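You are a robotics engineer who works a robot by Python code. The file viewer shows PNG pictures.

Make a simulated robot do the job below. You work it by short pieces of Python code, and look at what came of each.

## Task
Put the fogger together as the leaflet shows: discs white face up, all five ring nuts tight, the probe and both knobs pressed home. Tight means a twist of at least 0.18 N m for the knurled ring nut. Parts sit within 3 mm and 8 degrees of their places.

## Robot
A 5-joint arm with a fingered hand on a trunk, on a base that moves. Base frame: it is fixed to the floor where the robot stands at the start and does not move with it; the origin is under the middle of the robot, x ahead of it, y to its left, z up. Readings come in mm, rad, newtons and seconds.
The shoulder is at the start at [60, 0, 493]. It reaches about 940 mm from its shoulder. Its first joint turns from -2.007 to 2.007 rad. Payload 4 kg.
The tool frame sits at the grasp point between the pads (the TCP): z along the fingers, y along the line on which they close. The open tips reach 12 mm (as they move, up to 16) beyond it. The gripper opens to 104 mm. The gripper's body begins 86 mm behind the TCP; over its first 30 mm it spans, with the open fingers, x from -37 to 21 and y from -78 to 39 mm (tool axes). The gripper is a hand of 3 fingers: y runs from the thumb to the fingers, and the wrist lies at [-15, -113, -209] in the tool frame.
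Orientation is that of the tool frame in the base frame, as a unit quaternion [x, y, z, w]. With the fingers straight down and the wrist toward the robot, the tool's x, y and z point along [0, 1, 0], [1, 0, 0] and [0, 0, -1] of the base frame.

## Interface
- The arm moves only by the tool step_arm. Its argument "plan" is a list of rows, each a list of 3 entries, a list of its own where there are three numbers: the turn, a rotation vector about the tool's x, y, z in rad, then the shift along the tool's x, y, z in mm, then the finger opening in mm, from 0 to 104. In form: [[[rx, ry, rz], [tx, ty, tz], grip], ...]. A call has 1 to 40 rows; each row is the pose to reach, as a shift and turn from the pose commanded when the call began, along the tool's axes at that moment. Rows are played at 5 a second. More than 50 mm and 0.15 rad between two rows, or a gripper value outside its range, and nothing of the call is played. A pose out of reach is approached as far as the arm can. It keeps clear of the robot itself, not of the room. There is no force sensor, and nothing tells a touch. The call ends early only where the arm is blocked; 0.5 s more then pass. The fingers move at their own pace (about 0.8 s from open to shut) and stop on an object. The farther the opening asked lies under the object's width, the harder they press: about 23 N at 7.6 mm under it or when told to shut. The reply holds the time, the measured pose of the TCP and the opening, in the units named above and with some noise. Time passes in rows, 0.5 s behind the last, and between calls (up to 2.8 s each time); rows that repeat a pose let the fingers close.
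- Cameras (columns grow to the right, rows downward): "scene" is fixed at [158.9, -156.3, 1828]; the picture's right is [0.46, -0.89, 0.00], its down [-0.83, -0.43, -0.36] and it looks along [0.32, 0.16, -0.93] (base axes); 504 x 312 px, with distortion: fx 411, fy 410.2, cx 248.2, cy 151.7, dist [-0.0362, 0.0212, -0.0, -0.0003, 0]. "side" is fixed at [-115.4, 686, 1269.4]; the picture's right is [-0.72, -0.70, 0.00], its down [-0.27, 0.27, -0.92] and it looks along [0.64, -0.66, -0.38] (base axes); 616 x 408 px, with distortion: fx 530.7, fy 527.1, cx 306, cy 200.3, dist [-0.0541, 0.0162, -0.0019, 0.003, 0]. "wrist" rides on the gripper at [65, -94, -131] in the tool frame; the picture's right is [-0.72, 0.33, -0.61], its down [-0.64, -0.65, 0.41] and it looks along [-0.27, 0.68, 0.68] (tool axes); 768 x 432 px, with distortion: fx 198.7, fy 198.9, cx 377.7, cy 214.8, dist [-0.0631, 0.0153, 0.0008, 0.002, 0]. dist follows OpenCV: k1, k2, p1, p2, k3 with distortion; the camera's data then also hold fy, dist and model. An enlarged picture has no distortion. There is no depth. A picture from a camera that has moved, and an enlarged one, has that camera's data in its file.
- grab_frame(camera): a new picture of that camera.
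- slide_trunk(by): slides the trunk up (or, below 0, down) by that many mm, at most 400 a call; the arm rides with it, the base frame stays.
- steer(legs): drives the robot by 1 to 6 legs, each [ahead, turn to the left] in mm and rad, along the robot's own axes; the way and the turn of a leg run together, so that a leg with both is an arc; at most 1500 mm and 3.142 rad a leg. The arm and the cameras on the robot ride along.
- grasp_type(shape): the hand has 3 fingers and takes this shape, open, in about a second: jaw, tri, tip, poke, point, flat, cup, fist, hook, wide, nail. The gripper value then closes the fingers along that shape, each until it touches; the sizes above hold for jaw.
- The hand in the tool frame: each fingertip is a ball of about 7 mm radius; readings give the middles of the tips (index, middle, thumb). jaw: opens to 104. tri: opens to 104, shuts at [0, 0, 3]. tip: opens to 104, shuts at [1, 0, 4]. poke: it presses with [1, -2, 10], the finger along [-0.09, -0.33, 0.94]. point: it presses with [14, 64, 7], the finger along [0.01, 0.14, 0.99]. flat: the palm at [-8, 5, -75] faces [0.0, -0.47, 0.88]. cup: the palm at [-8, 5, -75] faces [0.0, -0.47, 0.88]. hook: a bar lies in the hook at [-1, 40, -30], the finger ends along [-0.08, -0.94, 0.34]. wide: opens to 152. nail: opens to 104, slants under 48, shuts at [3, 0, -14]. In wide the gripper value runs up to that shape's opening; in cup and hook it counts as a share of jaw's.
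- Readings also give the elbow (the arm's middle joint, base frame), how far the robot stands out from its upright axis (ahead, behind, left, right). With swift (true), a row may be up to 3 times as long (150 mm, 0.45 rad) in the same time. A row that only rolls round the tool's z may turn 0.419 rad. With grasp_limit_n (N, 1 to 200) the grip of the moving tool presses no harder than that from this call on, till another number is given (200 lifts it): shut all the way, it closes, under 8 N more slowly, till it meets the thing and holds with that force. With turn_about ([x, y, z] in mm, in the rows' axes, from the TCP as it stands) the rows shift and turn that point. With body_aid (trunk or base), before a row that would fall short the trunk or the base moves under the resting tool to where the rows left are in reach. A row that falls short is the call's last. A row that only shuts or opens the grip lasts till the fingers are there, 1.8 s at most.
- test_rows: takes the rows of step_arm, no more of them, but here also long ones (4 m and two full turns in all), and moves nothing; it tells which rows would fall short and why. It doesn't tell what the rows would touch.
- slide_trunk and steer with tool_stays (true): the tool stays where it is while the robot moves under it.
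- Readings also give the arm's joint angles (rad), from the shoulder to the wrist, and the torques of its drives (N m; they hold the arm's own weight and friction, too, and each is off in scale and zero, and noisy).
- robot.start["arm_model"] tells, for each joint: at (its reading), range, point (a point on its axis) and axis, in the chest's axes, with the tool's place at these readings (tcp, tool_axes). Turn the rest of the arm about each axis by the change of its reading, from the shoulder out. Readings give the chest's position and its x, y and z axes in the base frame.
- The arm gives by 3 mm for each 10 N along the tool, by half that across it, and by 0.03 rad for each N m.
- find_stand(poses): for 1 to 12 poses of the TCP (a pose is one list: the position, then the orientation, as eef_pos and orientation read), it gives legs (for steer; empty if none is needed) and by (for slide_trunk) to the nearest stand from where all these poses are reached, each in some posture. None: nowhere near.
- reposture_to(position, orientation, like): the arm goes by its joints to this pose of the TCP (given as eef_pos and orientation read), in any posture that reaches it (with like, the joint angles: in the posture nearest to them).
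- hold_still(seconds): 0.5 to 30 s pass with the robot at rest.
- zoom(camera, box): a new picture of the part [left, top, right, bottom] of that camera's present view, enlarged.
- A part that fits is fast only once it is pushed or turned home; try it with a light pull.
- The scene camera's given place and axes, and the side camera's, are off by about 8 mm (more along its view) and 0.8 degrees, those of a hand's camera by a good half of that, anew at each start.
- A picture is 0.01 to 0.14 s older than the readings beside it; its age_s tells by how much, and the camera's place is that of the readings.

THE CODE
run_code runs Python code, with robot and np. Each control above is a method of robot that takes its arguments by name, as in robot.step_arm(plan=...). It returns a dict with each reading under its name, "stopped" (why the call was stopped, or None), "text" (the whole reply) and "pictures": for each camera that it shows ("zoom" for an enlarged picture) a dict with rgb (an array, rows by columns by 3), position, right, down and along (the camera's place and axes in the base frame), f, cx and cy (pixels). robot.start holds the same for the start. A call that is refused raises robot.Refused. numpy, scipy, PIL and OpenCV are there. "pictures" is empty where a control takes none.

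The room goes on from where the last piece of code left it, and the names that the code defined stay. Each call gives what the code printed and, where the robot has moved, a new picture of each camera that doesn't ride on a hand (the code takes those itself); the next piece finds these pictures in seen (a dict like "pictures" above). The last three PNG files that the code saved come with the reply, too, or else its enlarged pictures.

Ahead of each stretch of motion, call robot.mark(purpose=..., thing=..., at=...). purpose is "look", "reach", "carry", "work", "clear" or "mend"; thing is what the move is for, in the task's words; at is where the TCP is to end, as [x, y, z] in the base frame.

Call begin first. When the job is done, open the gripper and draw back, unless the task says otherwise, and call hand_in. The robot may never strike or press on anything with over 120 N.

Request:
begin()

```text
The code runs in /workdir/runs/start0.
time_s: 0.0
eef_pos: [184.0, -254.8, 1022.9]
orientation: [0.953, 0.177, 0.064, 0.239]
width: 103.8
shape: jaw
fingertips: [[6.2, 58.1, 2.5], [-10.8, 59.2, 4.1], [0.5, -58.9, 1.7]]
joint angles: [1.175, -0.311, 0.0, 0.853, 0.0, 1.452, 0.042]
joint torques: [-0.21, -0.3, -0.02, -5.4, 0.05, -0.7, 0.06]
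elbow: [31.9, 62.4, 825.7]
trunk travel left (down, up): [-6.0, 984.0]
robot x, y, heading: [3.3, 1.5, 0.002]
stands out: [286.0, 286.0, 326.0, 326.0]
chest position: [-0.6, -0.2, 491.4]
chest axes: [[1.0, 0.0, 0.0], [0.0, 1.0, -0.0001], [0.0, 0.0001, 1.0]]
at 0 s; pictures: scene, side
```

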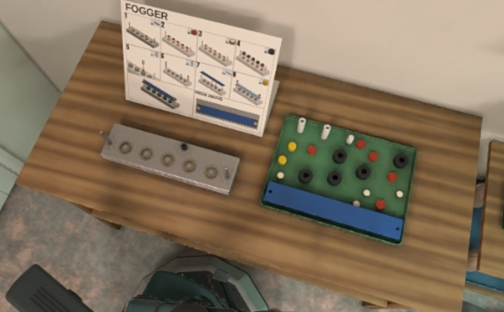

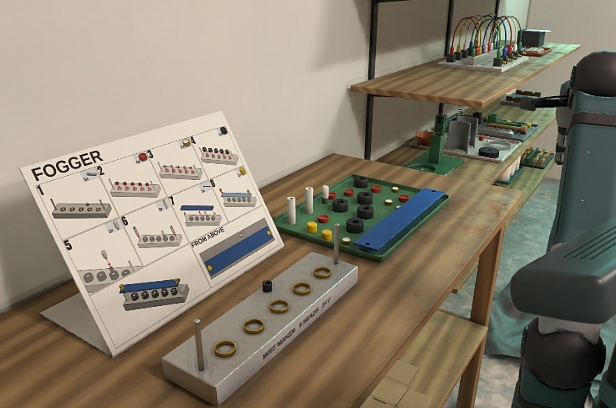

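```python
import numpy as np, json
from PIL import Image
print({k:v for k,v in robot.start.items() if k not in('pictures','text')})
for k,p in robot.start['pictures'].items():
    print(k,{a:b for a,b in p.items() if a!='rgb'})
def save(p,name,scale=1):
    im=Image.fromarray(p['rgb'] if isinstance(p,dict) else p)
    if scale!=1: im=im.resize((int(im.width*scale),int(im.height*scale)),Image.LANCZOS)
    im.save(name)
def zoom(cam,box,name=None):
    r=robot.zoom(camera=cam,box=box)
    p=r['pictures']['zoom']
    if name: save(p,name)
    return p
z1=zoom('side',[15,105,295,360],'a.png')
z2=zoom('scene',[115,0,290,140],'b.png')
z3=zoom('scene',[255,105,425,250],'c.png')
print(z1['rgb'].shape,{a:b for a,b in z1.items() if a!='rgb'})
```

```text
{'stopped': None, 'time_s': 0.0, 'eef_pos': [184.0, -254.8, 1022.9], 'orientation': [0.953, 0.177, 0.064, 0.239], 'width': 103.8, 'shape': 'jaw', 'fingertips': [[6.2, 58.1, 2.5], [-10.8, 59.2, 4.1], [0.5, -58.9, 1.7]], 'joint angles': [1.175, -0.311, 0.0, 0.853, 0.0, 1.452, 0.042], 'joint torques': [-0.21, -0.3, -0.02, -5.4, 0.05, -0.7, 0.06], 'elbow': [31.9, 62.4, 825.7], 'trunk travel left (down, up)': [-6.0, 984.0], 'robot x, y, heading': [3.3, 1.5, 0.002], 'stands out': [286.0, 286.0, 326.0, 326.0], 'chest position': [-0.6, -0.2, 491.4], 'chest axes': [[1.0, 0.0, 0.0], [0.0, 1.0, -0.0001], [0.0, 0.0001, 1.0]], 'arm_model': {'at': [1.17408, -0.30997, 0.0, 0.85434, 0.0, 1.45264, 0.04259], 'range': [[-1.95477, 1.95477], [-0.31416, 2.70526], [0.0, 0.0], [0.03491, 2.56563], [0.0, 0.0], [-2.00713, 2.00713], [-3.00197, 3.00197]], 'point': [[60.0, 0.0, -99.9], [60.0, 0.0, 0.1], [48.0, 28.6, 97.0], [33.8, 62.6, 334.7], [44.1, 37.9, 451.1], [92.4, -77.3, 657.4], [117.0, -136.1, 628.5]], 'axis': [[0.0, 0.0001, -1.0], [0.9223, 0.3865, 0.0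], [0.0, 0.0, 0.0], [0.9223, 0.3865, 0.0], [0.0, 0.0, 0.0], [0.9223, 0.3865, 0.0], [0.3519, -0.8398, -0.4134]], 'slides': [False, False, False, False, False, False, False], 'tcp': [185.0, -255.4, 528.6], 'tool_axes': [[0.9283, 0.3699, 0.0387], [0.308, -0.8228, 0.4777], [0.2086, -0.4315, -0.8776]]}}
scene {'position': array([ 158.9, -156.3, 1828. ]), 'right': array([ 0.4608, -0.8875,  0.    ]), 'down': array([-0.8291, -0.4305, -0.3567]), 'along': array([ 0.3166,  0.1643, -0.9342]), 'f': 411.0, 'cx': 248.2, 'cy': 151.7, 'fy': 410.2, 'dist': array([-0.0362,  0.0212, -0.    , -0.0003,  0.    ]), 'model': 'radial', 'age_s': 0.108}
wrist {'position': array([ 188.5,  -98.5, 1094.6]), 'right': array([-0.6954, -0.2707,  0.6657]), 'down': array([-0.7111,  0.1254, -0.6918]), 'along': array([ 0.1038, -0.9545, -0.2797]), 'f': 198.7, 'cx': 377.7, 'cy': 214.8, 'fy': 198.9, 'dist': array([-0.0631,  0.0153,  0.0008,  0.002 ,  0.    ]), 'model': 'radial', 'age_s': 0.044}
side {'position': array([-115.4,  686. , 1269.4]), 'right': array([-0.7158, -0.6983,  0.    ]), 'down': array([-0.2678,  0.2745, -0.9236]), 'along': array([ 0.6449, -0.6611, -0.3835]), 'f': 530.7, 'cx': 306.0, 'cy': 200.3, 'fy': 527.1, 'dist': array([-0.0541,  0.0162, -0.0019,  0.003 ,  0.    ]), 'model': 'radial', 'age_s': 0.085}
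(411, 616, 3) {'position': array([-115.4,  686. , 1269.4]), 'right': array([-0.7158, -0.6983,  0.    ]), 'down': array([-0.2678,  0.2745, -0.9236]), 'along': array([ 0.6449, -0.6611, -0.3835]), 'f': 829.7, 'cx': 511.7, 'cy': 152.4, 'age_s': 0.085}
at 0 s; pictures: a.png, b.png, c.png
```

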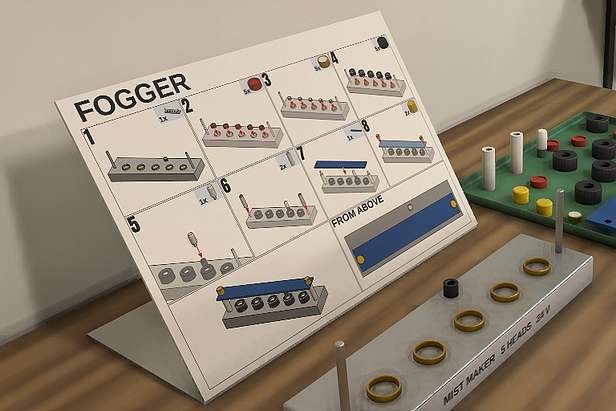

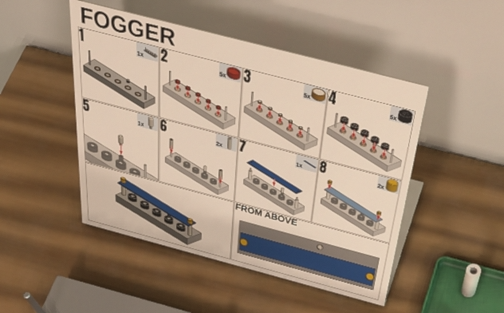

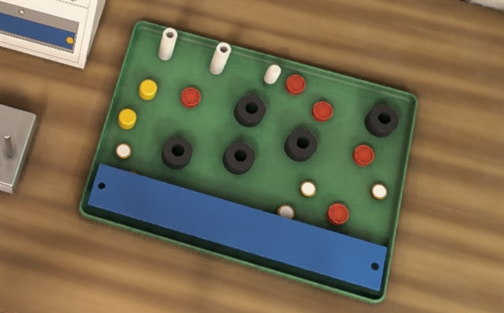

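```python
a=zoom('side',[25,150,135,225]);b=zoom('side',[135,115,245,190]);c=zoom('side',[50,205,160,280]);d=zoom('side',[155,170,265,245]);e=zoom('side',[85,260,195,335]);f=zoom('side',[180,205,290,280])
print(a['rgb'].shape)
def mosaic(ps,n,name,scale=1):
    ims=[p['rgb'] if isinstance(p,dict) else p for p in ps]
    h=max(i.shape[0] for i in ims);w=max(i.shape[1] for i in ims)
    m=(len(ims)+n-1)//n
    out=np.zeros((h*m,w*n,3),np.uint8)
    for k,i in enumerate(ims):
        out[(k//n)*h:(k//n)*h+i.shape[0],(k%n)*w:(k%n)*w+i.shape[1]]=i
    save(out,name,scale)
mosaic([a,b,c,d,e,f],2,'a.png')
ps=[zoom('scene',b) for b in ([120,15,200,65],[200,25,280,80],[120,45,200,95],[195,60,275,110],[120,70,200,120],[190,85,270,135])]
mosaic(ps,2,'b.png',1.3)
```

```text
(411, 616, 3)
at 0 s; pictures: a.png, b.png
```

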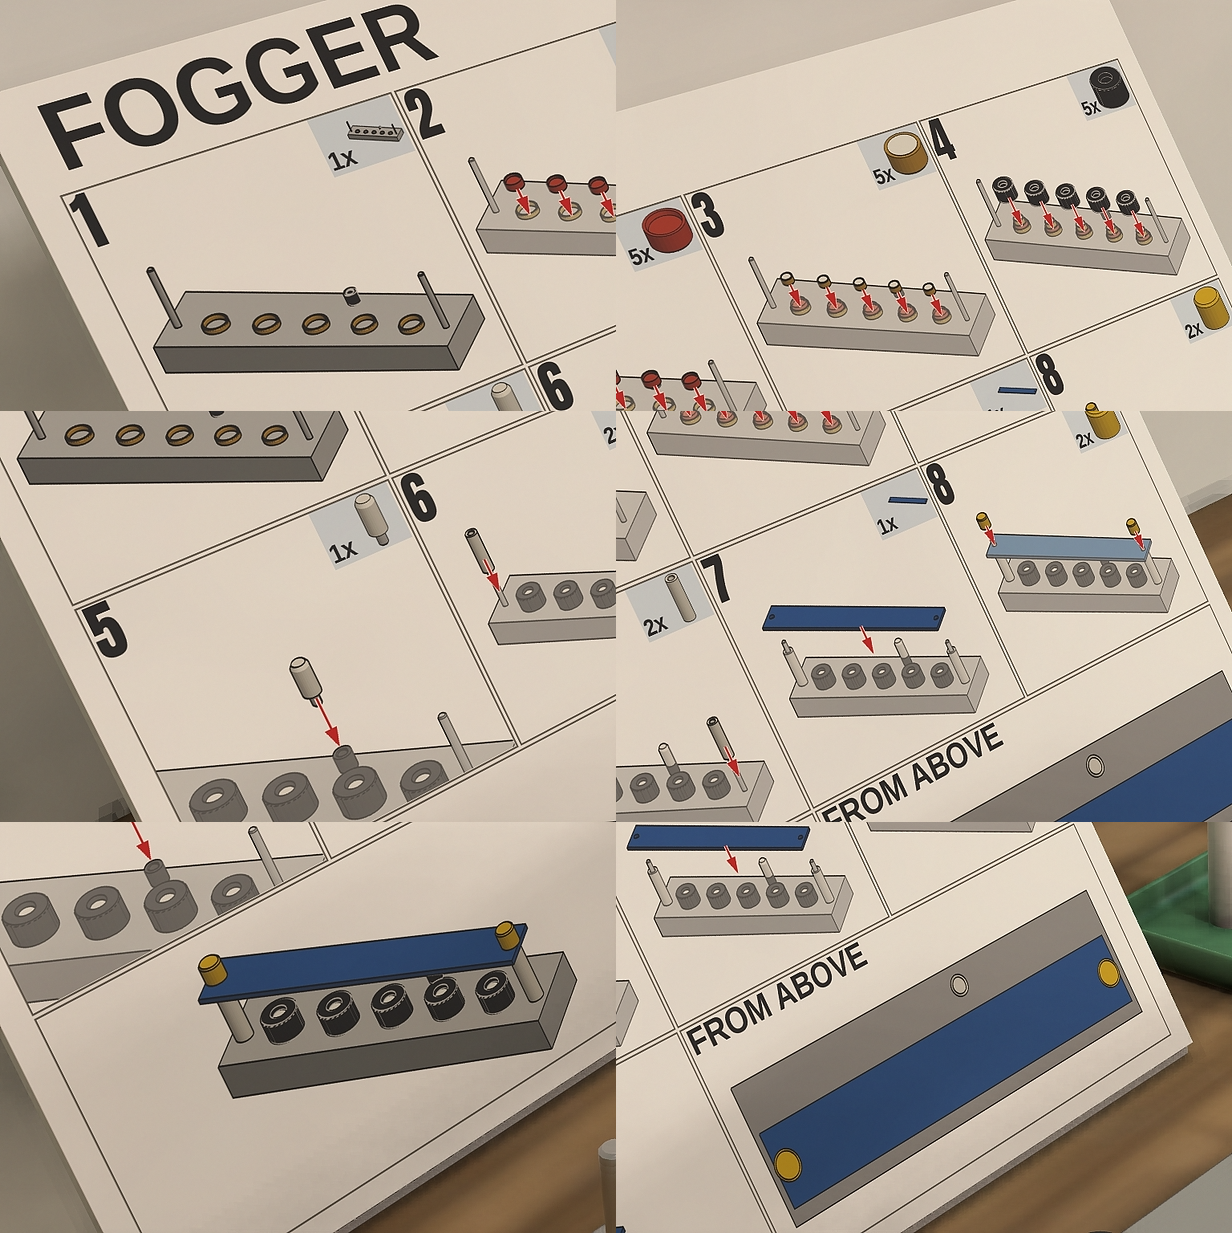

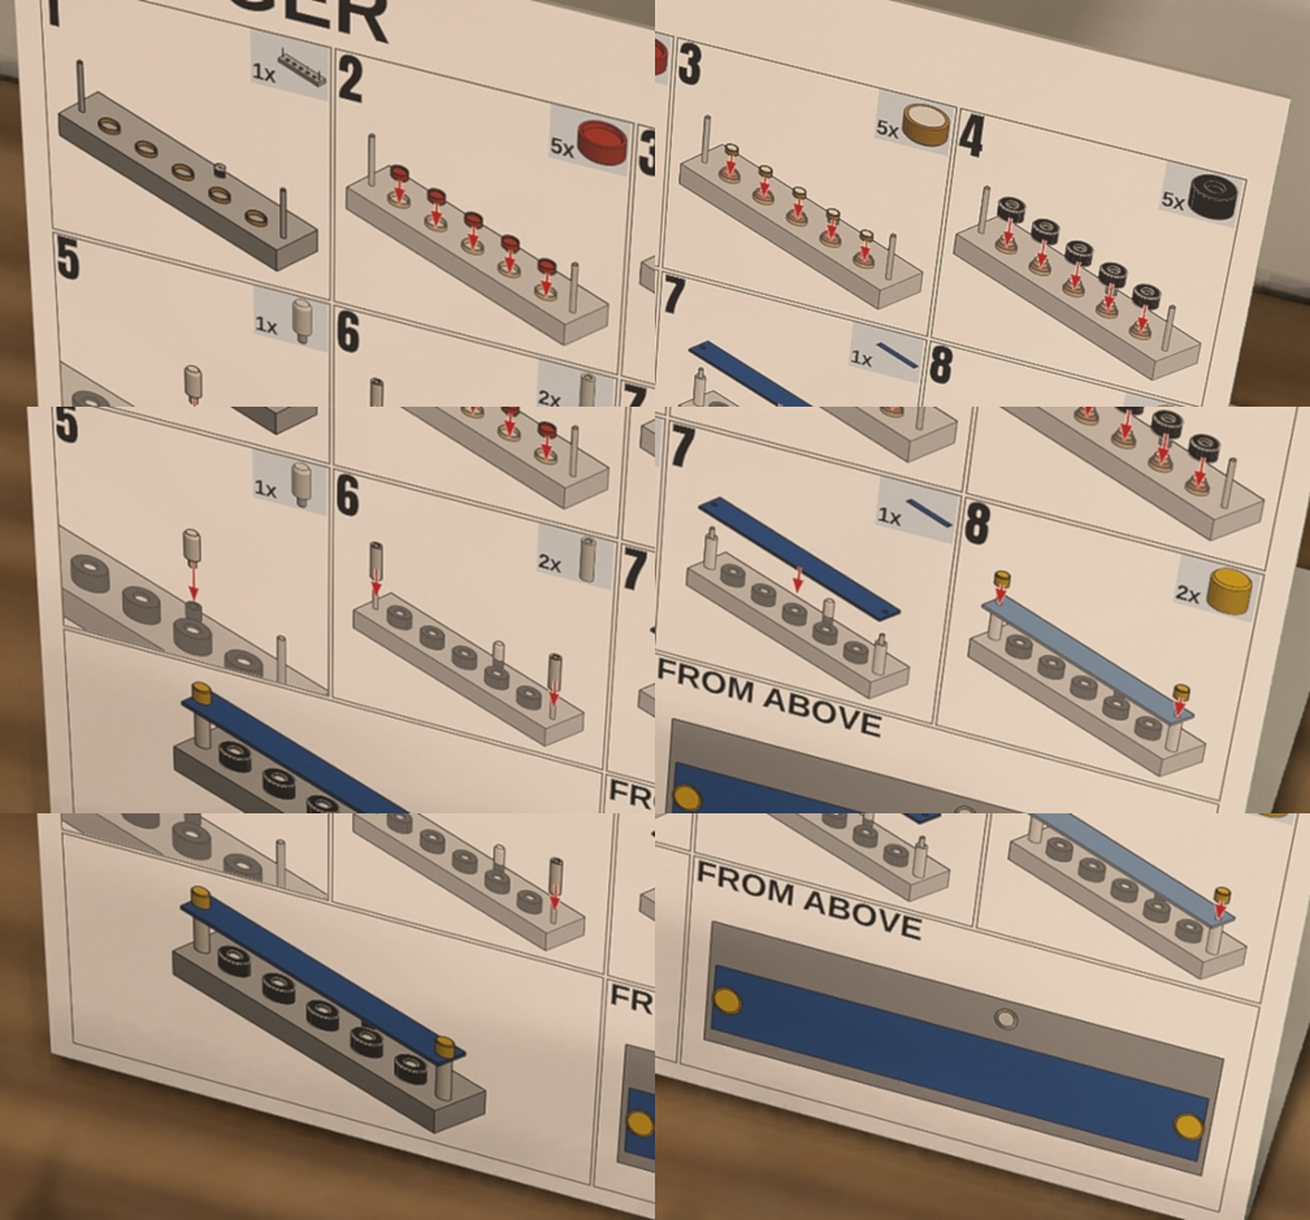

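```python
a=zoom('side',[270,170,370,240]);b=zoom('side',[355,165,455,235]);c=zoom('side',[290,205,390,275]);d=zoom('side',[255,215,365,320]);e=zoom('side',[155,300,275,405]);f=zoom('side',[220,270,320,340])
mosaic([a,b,c,d,e,f],2,'a.png')
ps=[zoom('scene',b) for b in ([270,110,350,160],[340,130,420,180],[260,155,340,205],[335,175,415,225],[90,118,170,178],[165,140,245,198])]
mosaic(ps,2,'b.png',1.3)
save(robot.grab_frame(camera='wrist')['pictures']['wrist'],'c.png')
```

```text
at 0 s; pictures: a.png, b.png, c.png
```

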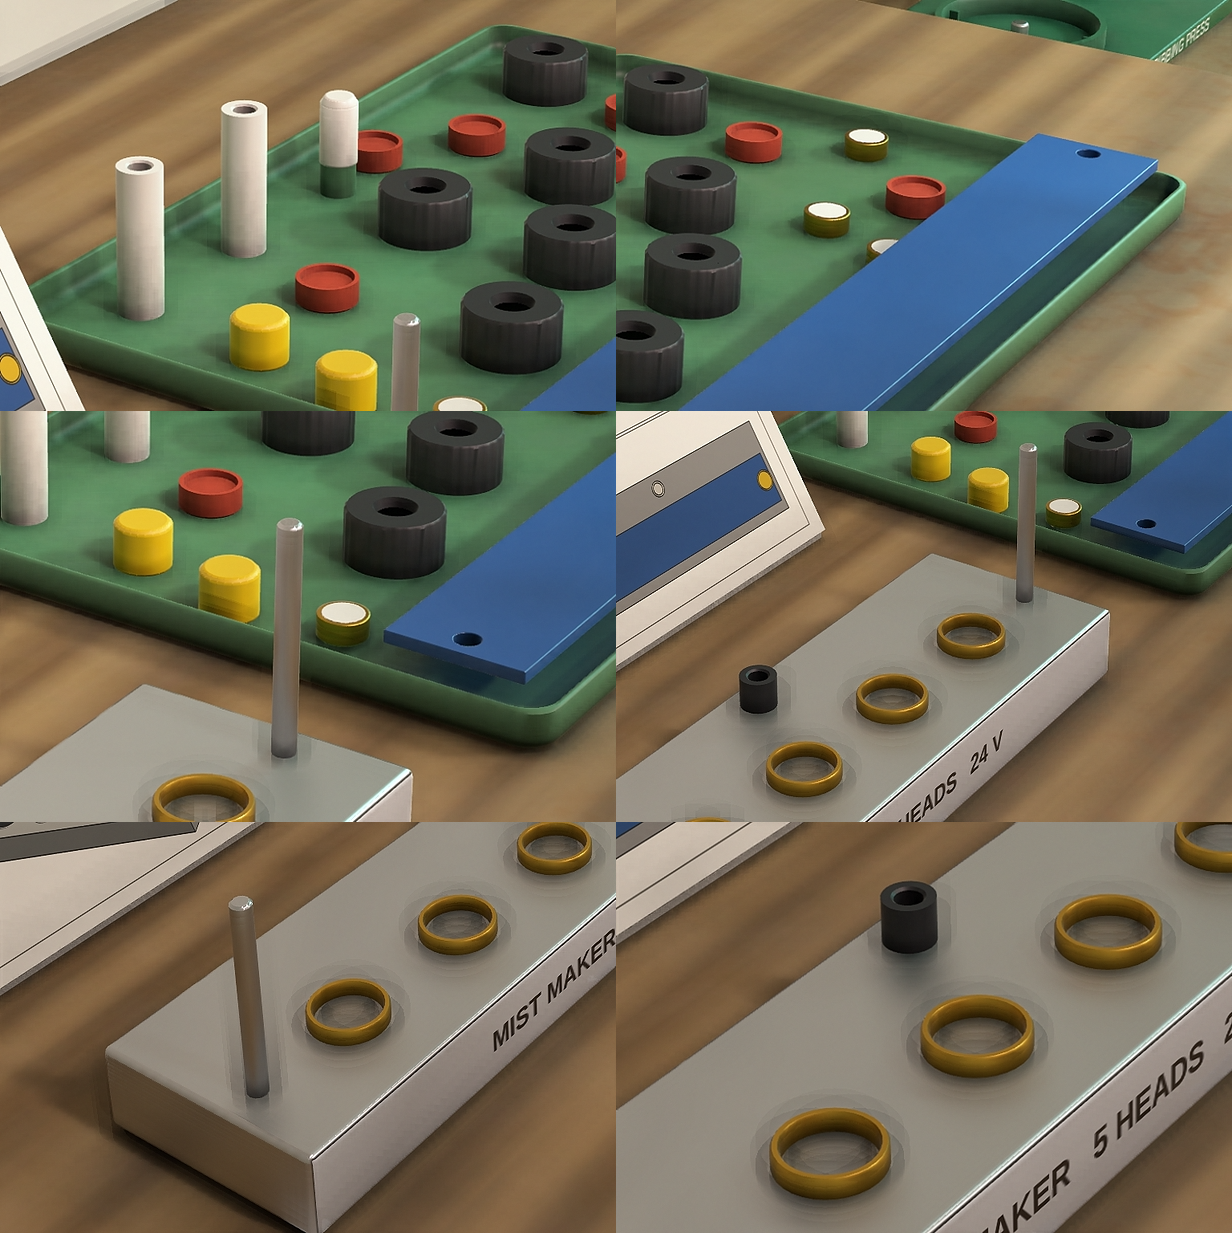

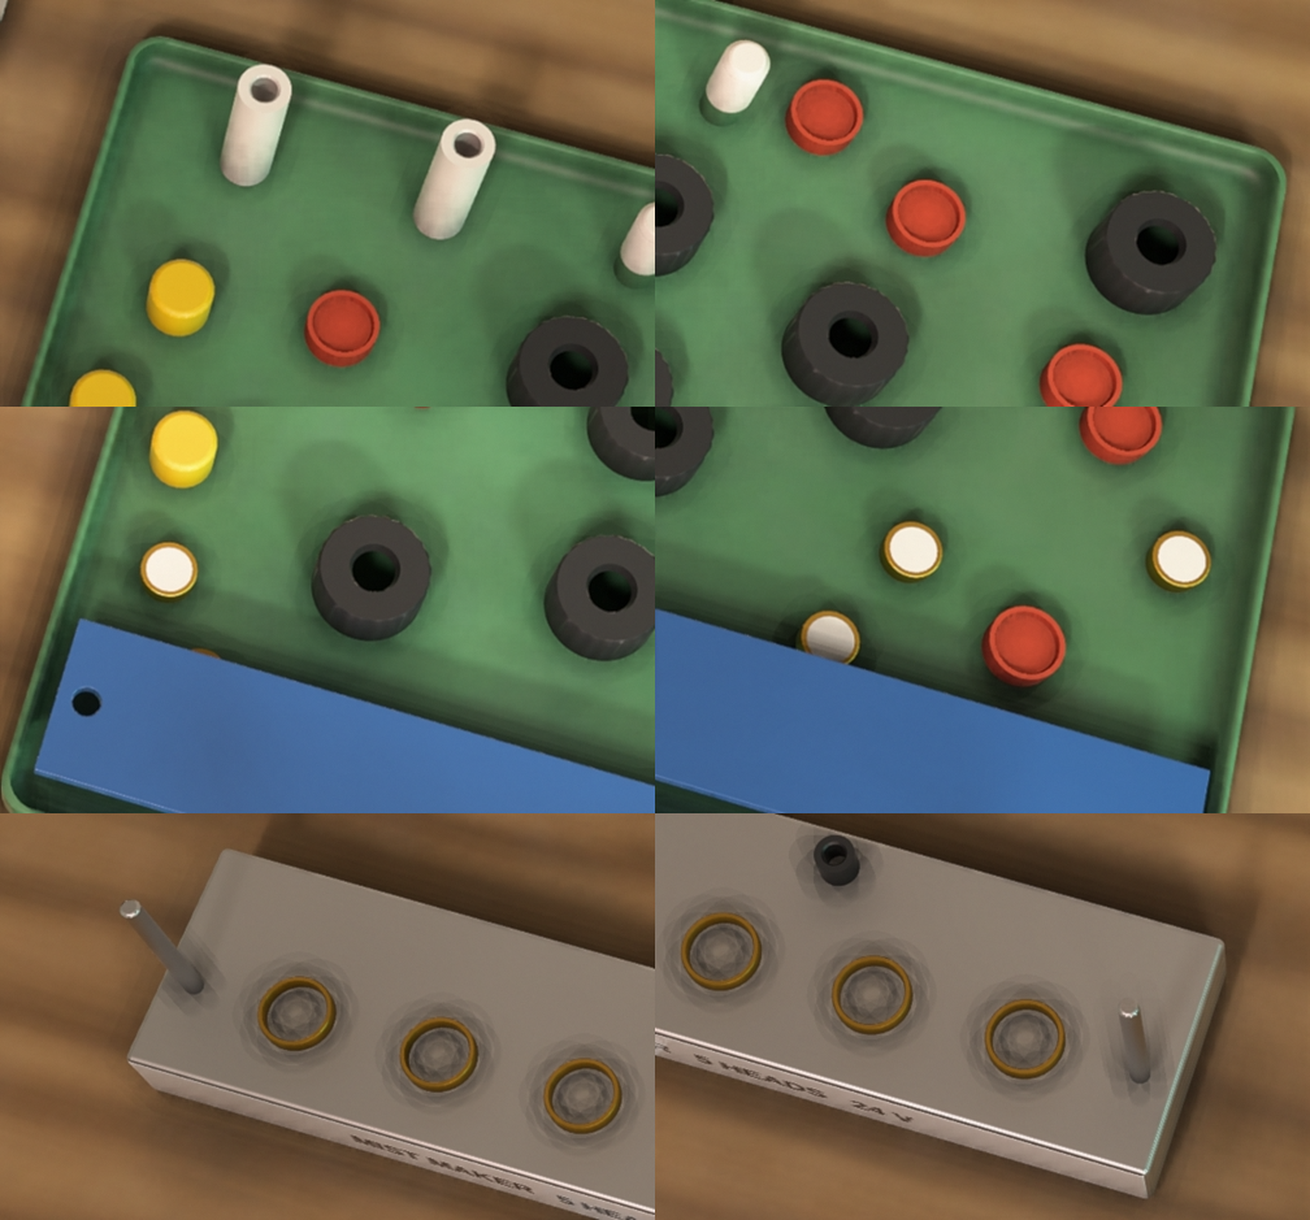

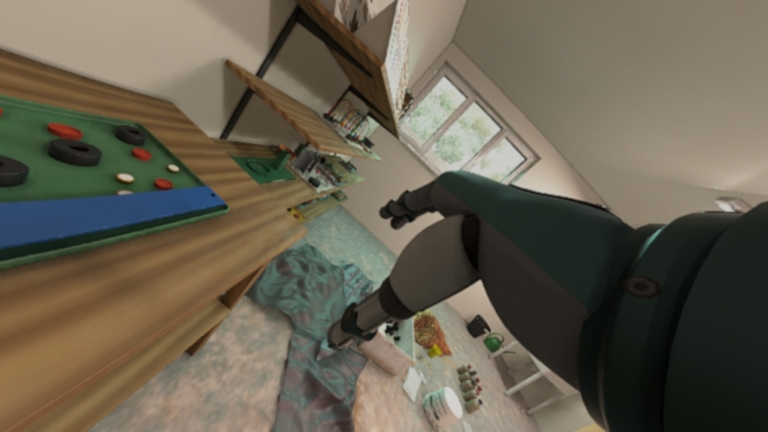

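```python
import time, cv2
from scipy.spatial.transform import Rotation as Rot
from scipy.optimize import least_squares
np.set_printoptions(precision=2,suppress=True,linewidth=160)
def camR(p):
    R=np.array([p['right'],p['down'],p['along']],float)
    u,s,vt=np.linalg.svd(R); return u@vt
def ray(p,uv):
    if 'dist' in p:
        K=np.array([[p['f'],0,p['cx']],[0,p['fy'],p['cy']],[0,0,1]])
        x,y=cv2.undistortPoints(np.array([[uv]],float),K,np.array(p['dist'],float))[0,0]
    else: x,y=(uv[0]-p['cx'])/p['f'],(uv[1]-p['cy'])/p['f']
    d=camR(p).T@np.array([x,y,1.]); return np.array(p['position'],float),d/np.linalg.norm(d)
def tri(*rays):
    A=np.zeros((3,3));b=np.zeros(3)
    for o,d in rays:
        M=np.eye(3)-np.outer(d,d);A+=M;b+=M@o
    X=np.linalg.solve(A,b)
    return X,[float(np.linalg.norm(np.cross(X-o,d))) for o,d in rays]
S0=robot.start['pictures']['scene'];D0=robot.start['pictures']['side']
for n,a_,b_ in [('ring1',(125.5,147.5),(225,348)),('ring5',(211,172.5),(321.5,272.5)),('postL',(101.5,132),(197,321)),('postR',(227,168),(336,224)),('sock',(183.5,146),(267,282)),('knob1',(292.5,145),(312,224)),('disc1',(280.5,175),(346.5,240)),('nutfar',(402,159.5),(361,178))]:
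    print(n,*tri(ray(S0,a_),ray(D0,b_)))
ps=[zoom('scene',b) for b in ([258,170,342,222],[330,195,414,247])]+[zoom('side',b) for b in ([335,205,438,273],[365,175,468,243])]
mosaic(ps,2,'a.png',1.5)
w=zoom('wrist',[0,90,250,270],'b.png')
```

```text
ring1 [374.54 332.97 794.42] [9.375519770710635, 9.375519770710717]
ring5 [418.22  89.56 797.37] [8.279698600642913, 8.279698600642948]
postL [366.82 378.35 866.72] [9.065234378868535, 9.065234378868286]
postR [428.15  42.83 872.06] [8.174228362405145, 8.17422836240538]
sock [446.86 189.65 808.84] [8.9076617050358, 8.907661705035942]
knob1 [593.17 -67.47 781.49] [6.581468416560038, 6.581468416560103]
disc1 [502.87 -75.6  772.04] [6.263822063505014, 6.26382206350488]
nutfar [ 687.26 -349.91  789.97] [5.589352702886963, 5.589352702887151]
at 0 s; pictures: a.png, b.png
```

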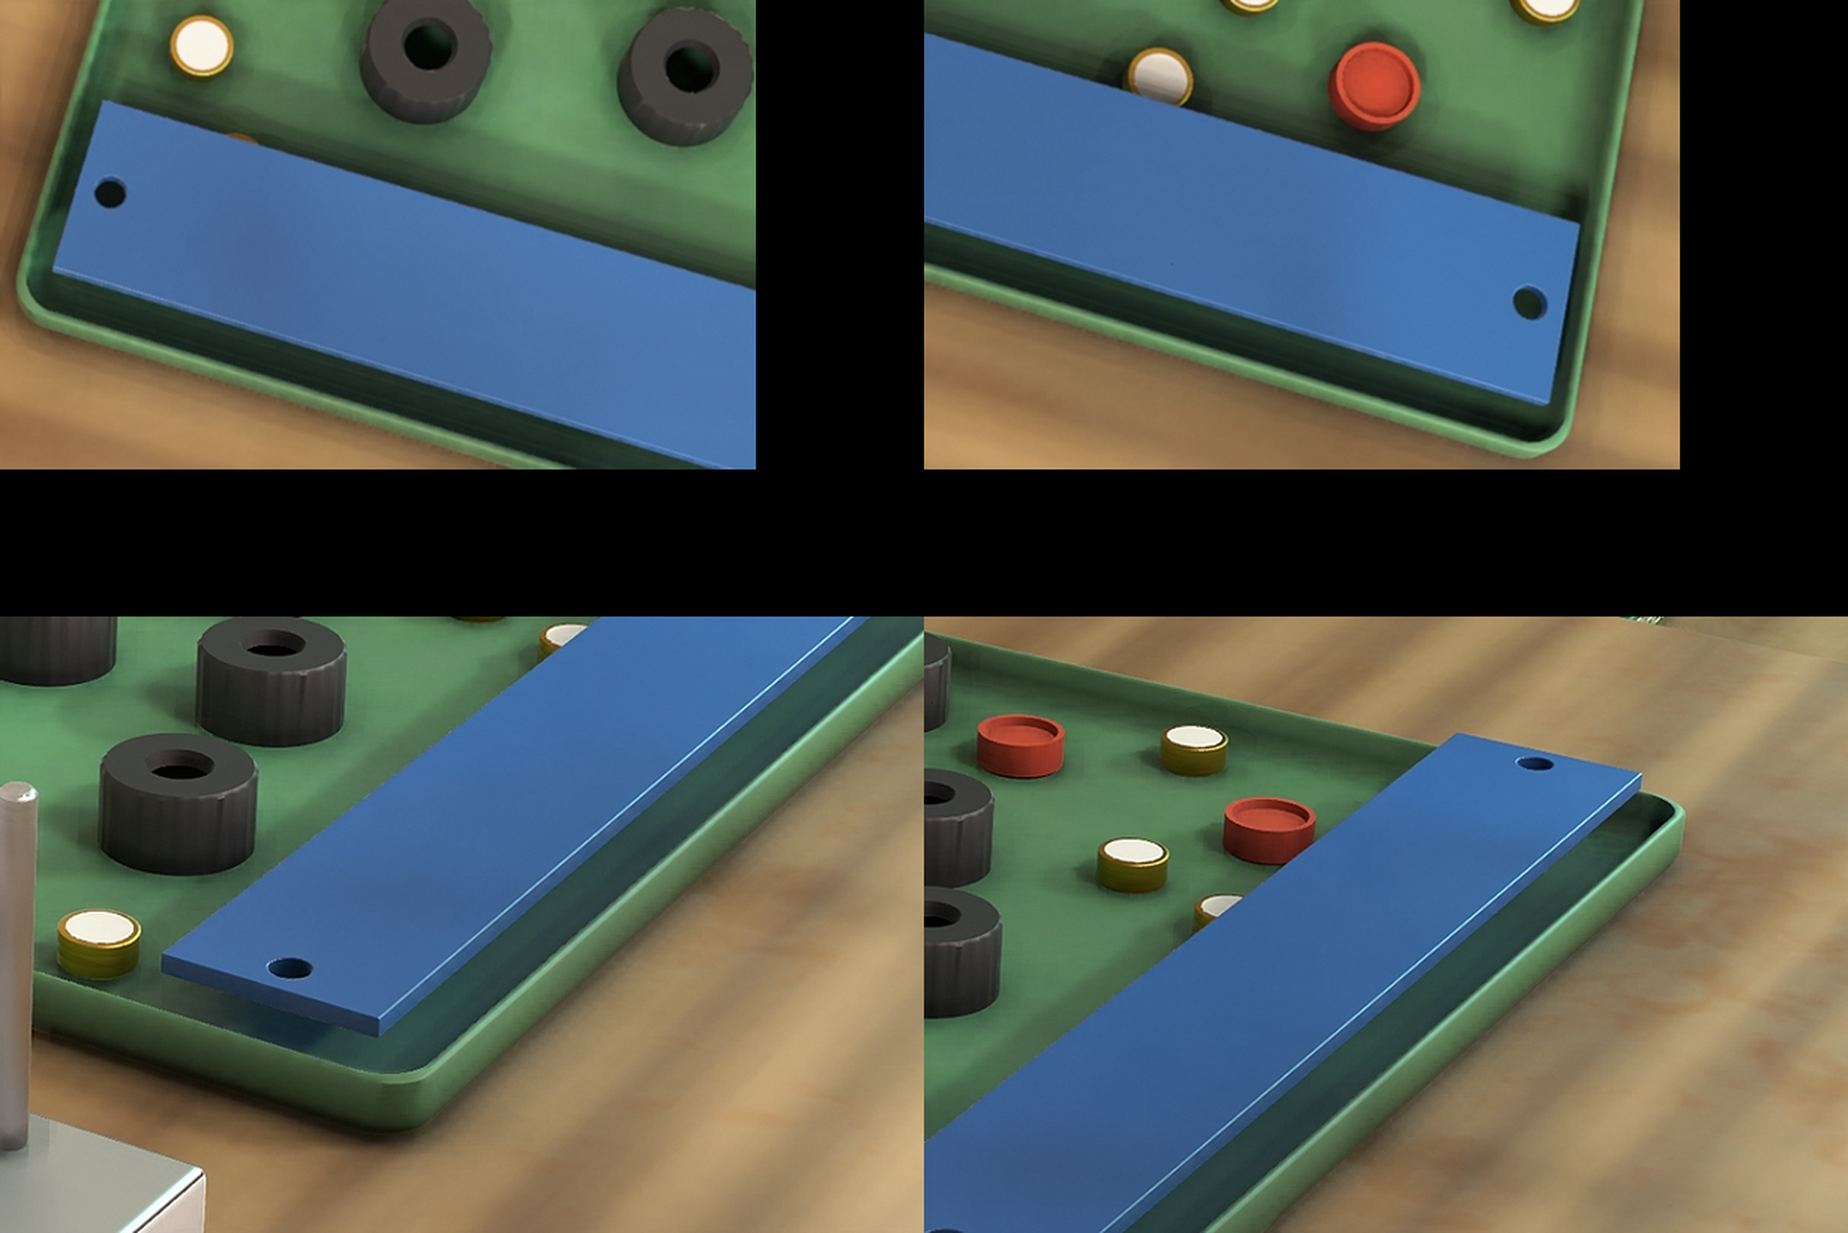

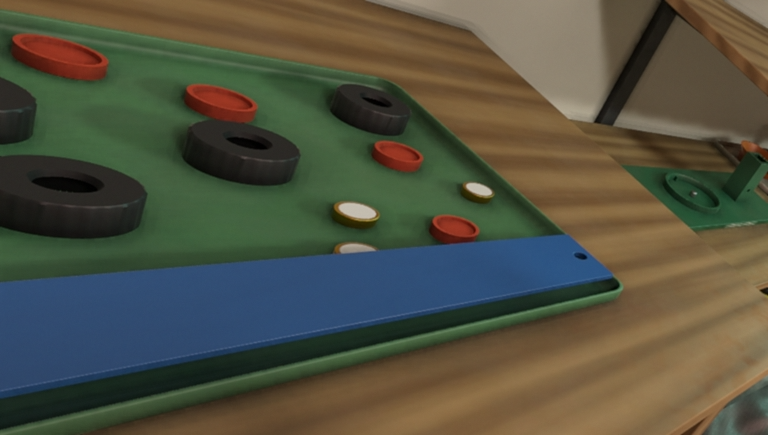

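```python
def proj(p,X):
    X=np.atleast_2d(np.array(X,float)); Y=(X-np.array(p['position']))@camR(p).T
    x,y=Y[:,0]/Y[:,2],Y[:,1]/Y[:,2]
    if 'dist' in p:
        k1,k2,p1,p2,k3=p['dist'];r2=x*x+y*y;g=1+k1*r2+k2*r2**2+k3*r2**3
        x,y=x*g+2*p1*x*y+p2*(r2+2*x*x),y*g+p1*(r2+2*y*y)+2*p2*x*y
        return np.c_[p['f']*x+p['cx'],p['fy']*y+p['cy']]
    return np.c_[p['f']*x+p['cx'],p['f']*y+p['cy']]
SZ={'scene':(504,312),'side':(616,408),'wrist':(768,432)}
def zoom_px(cam,uv,k=6,n=1):
    W,H=SZ[cam];w,h=W/k,H/k
    l=min(max(uv[0]-w/2,0),W-w);t=min(max(uv[1]-h/2,0),H-h)
    ps=[zoom(cam,[l,t,l+w,t+h]) for i in range(n)]
    p=dict(ps[0])
    if n>1:
        p['rgb']=np.mean([q['rgb'].astype(float) for q in ps],0).round().astype(np.uint8)
    return p
def pano(cam,box,k=6):
    W,H=SZ[cam];w,h=W/k,H/k
    P0=robot.start['pictures'][cam];F=P0['f']*k
    tiles=[]
    for v in np.arange(box[1]+h*0.4,box[3]+h*0.4,h*0.8):
        for u in np.arange(box[0]+w*0.4,box[2]+w*0.4,w*0.8):
            tiles.append(zoom_px(cam,(u,v),k))
    cx=(P0['cx']-box[0])*k;cy=(P0['cy']-box[1])*k
    OW,OH=int((box[2]-box[0])*k),int((box[3]-box[1])*k)
    acc=np.zeros((OH,OW,3));ww=np.zeros((OH,OW))
    for t in tiles:
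        s=F/t['f'];M=np.array([[s,0,cx-s*t['cx']],[0,s,cy-s*t['cy']]])
        im=cv2.warpAffine(t['rgb'].astype(np.float32),M,(OW,OH),flags=cv2.INTER_CUBIC)
        m=np.zeros(t['rgb'].shape[:2],np.float32);m[4:-4,4:-4]=1
        m=cv2.warpAffine(m,M,(OW,OH));acc+=im*m[...,None];ww+=m
    p={a:tiles[0][a] for a in('position','right','down','along')}
    p.update(f=F,cx=cx,cy=cy,rgb=np.clip(acc/np.maximum(ww,1e-6)[...,None],0,255).astype(np.uint8))
    return p,tiles
t0=time.time()
PS,ts=pano('scene',[85,100,430,250]);PD,td=pano('side',[150,165,460,408])
print(time.time()-t0,len(ts),len(td),[(t['f'],t['cx'],t['cy'],t['rgb'].shape) for t in ts[:4]+td[:4]])
save(PS,'a.png');save(PD,'b.png')
```

```text
38.298086643218994 24 20 [(2440.5, 1024.9, 341.1, (313, 504, 3)), (2456.4, 625.8, 341.6, (313, 504, 3)), (2460.4, 223.3, 341.7, (313, 504, 3)), (2452.5, -179.0, 341.5, (313, 504, 3)), (3142.8, 993.0, 253.2, (411, 616, 3)), (3175.4, 504.8, 253.9, (411, 616, 3)), (3179.3, 12.2, 253.8, (411, 616, 3)), (3163.6, -477.3, 253.3, (411, 616, 3))]
at 0 s; pictures: b.png
```

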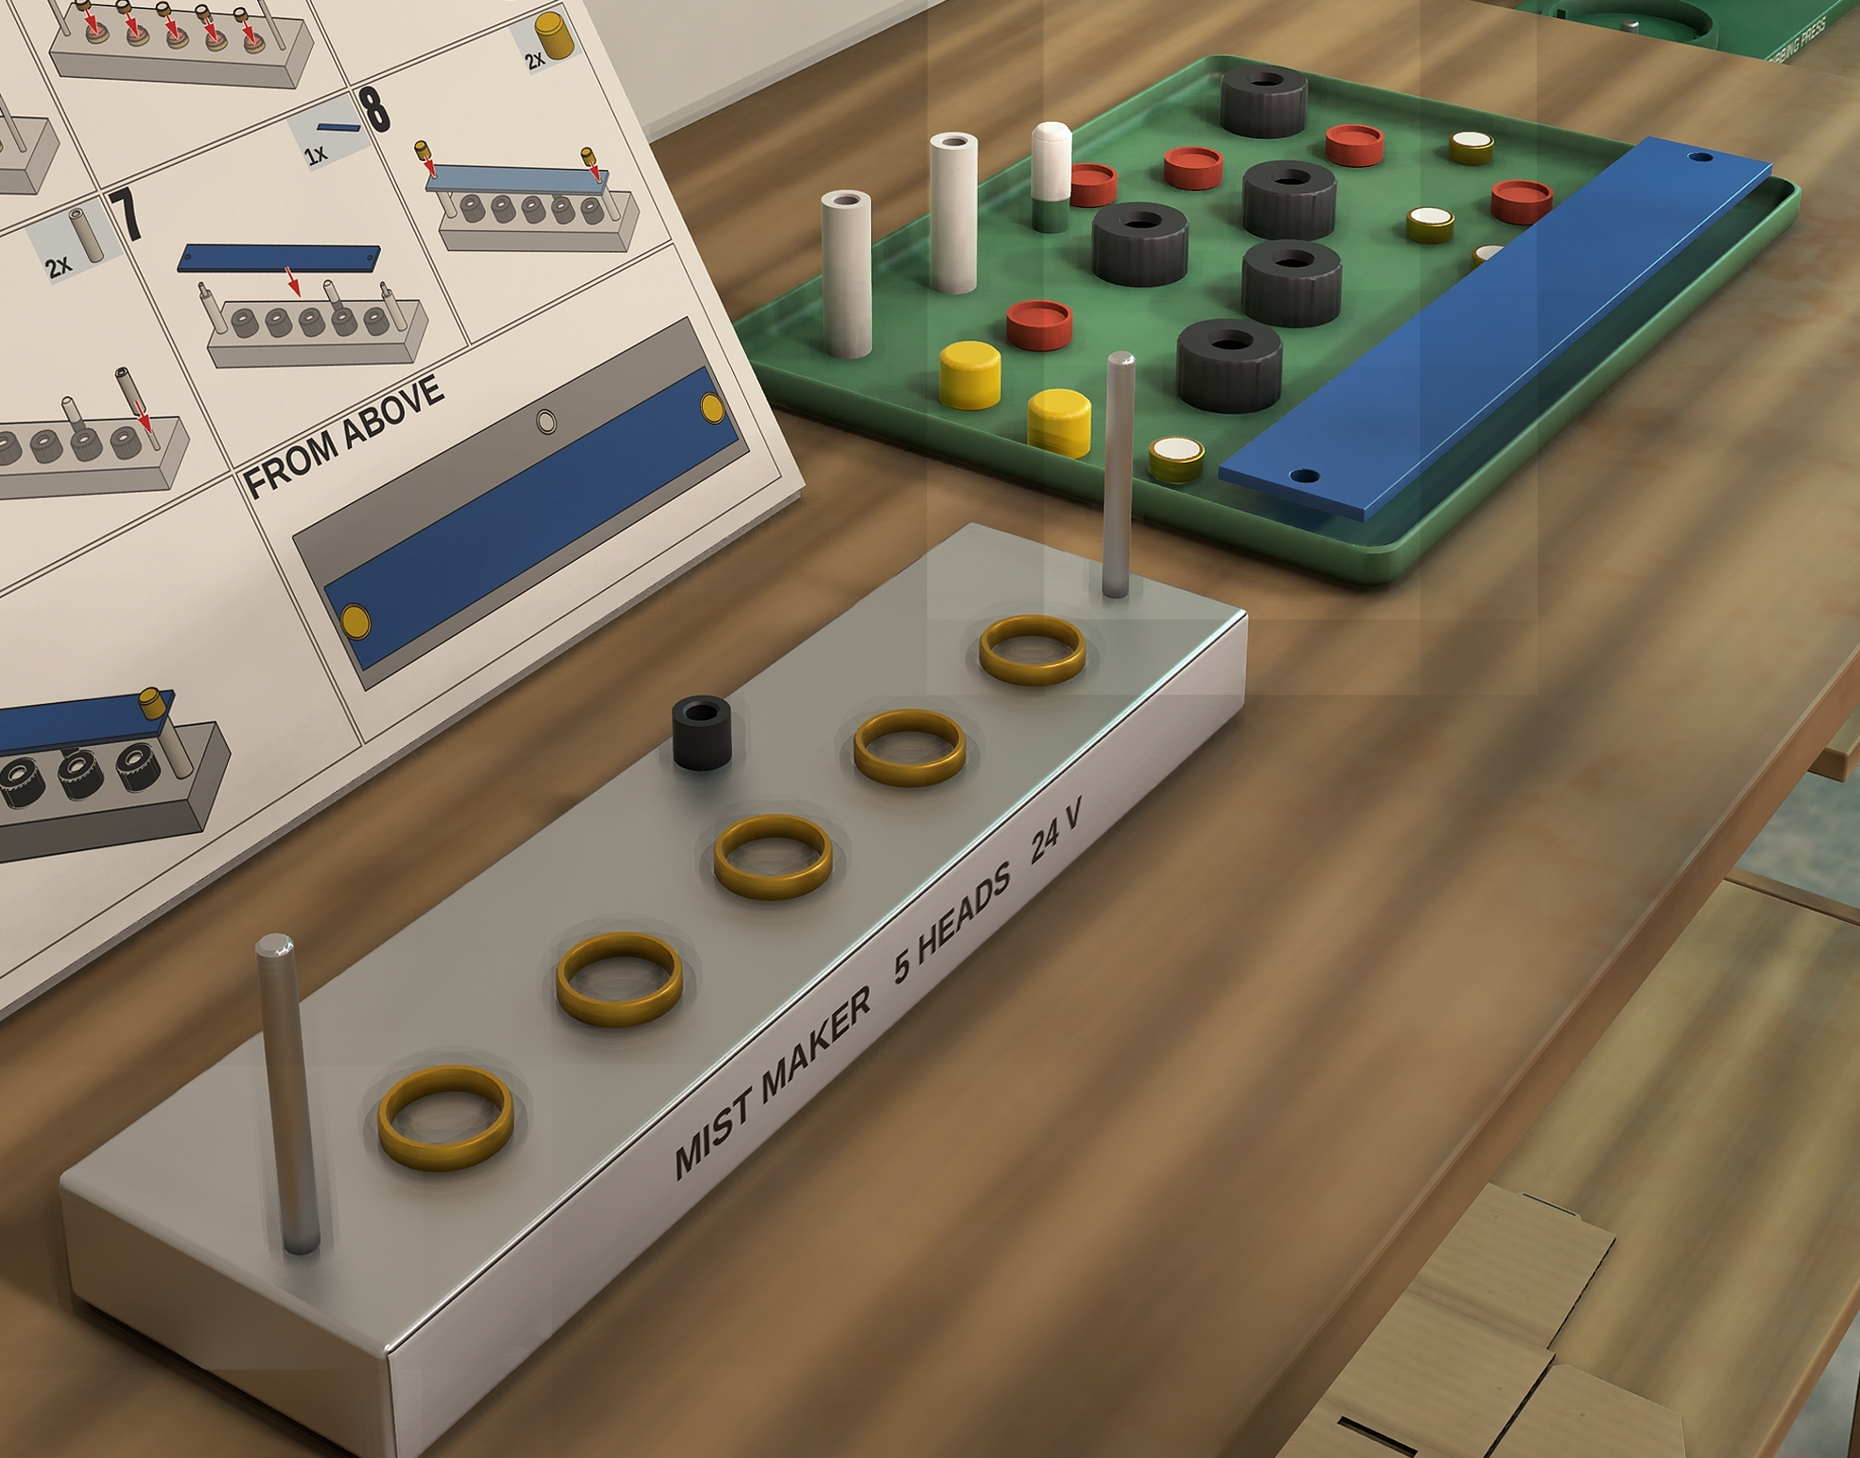

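```python
print(PS['rgb'].shape)
save(PS['rgb'][:,:1000],'a.png');save(PS['rgb'][:,1000:],'b.png')
```

```text
(900, 2070, 3)
at 0 s; pictures: a.png, b.png
```

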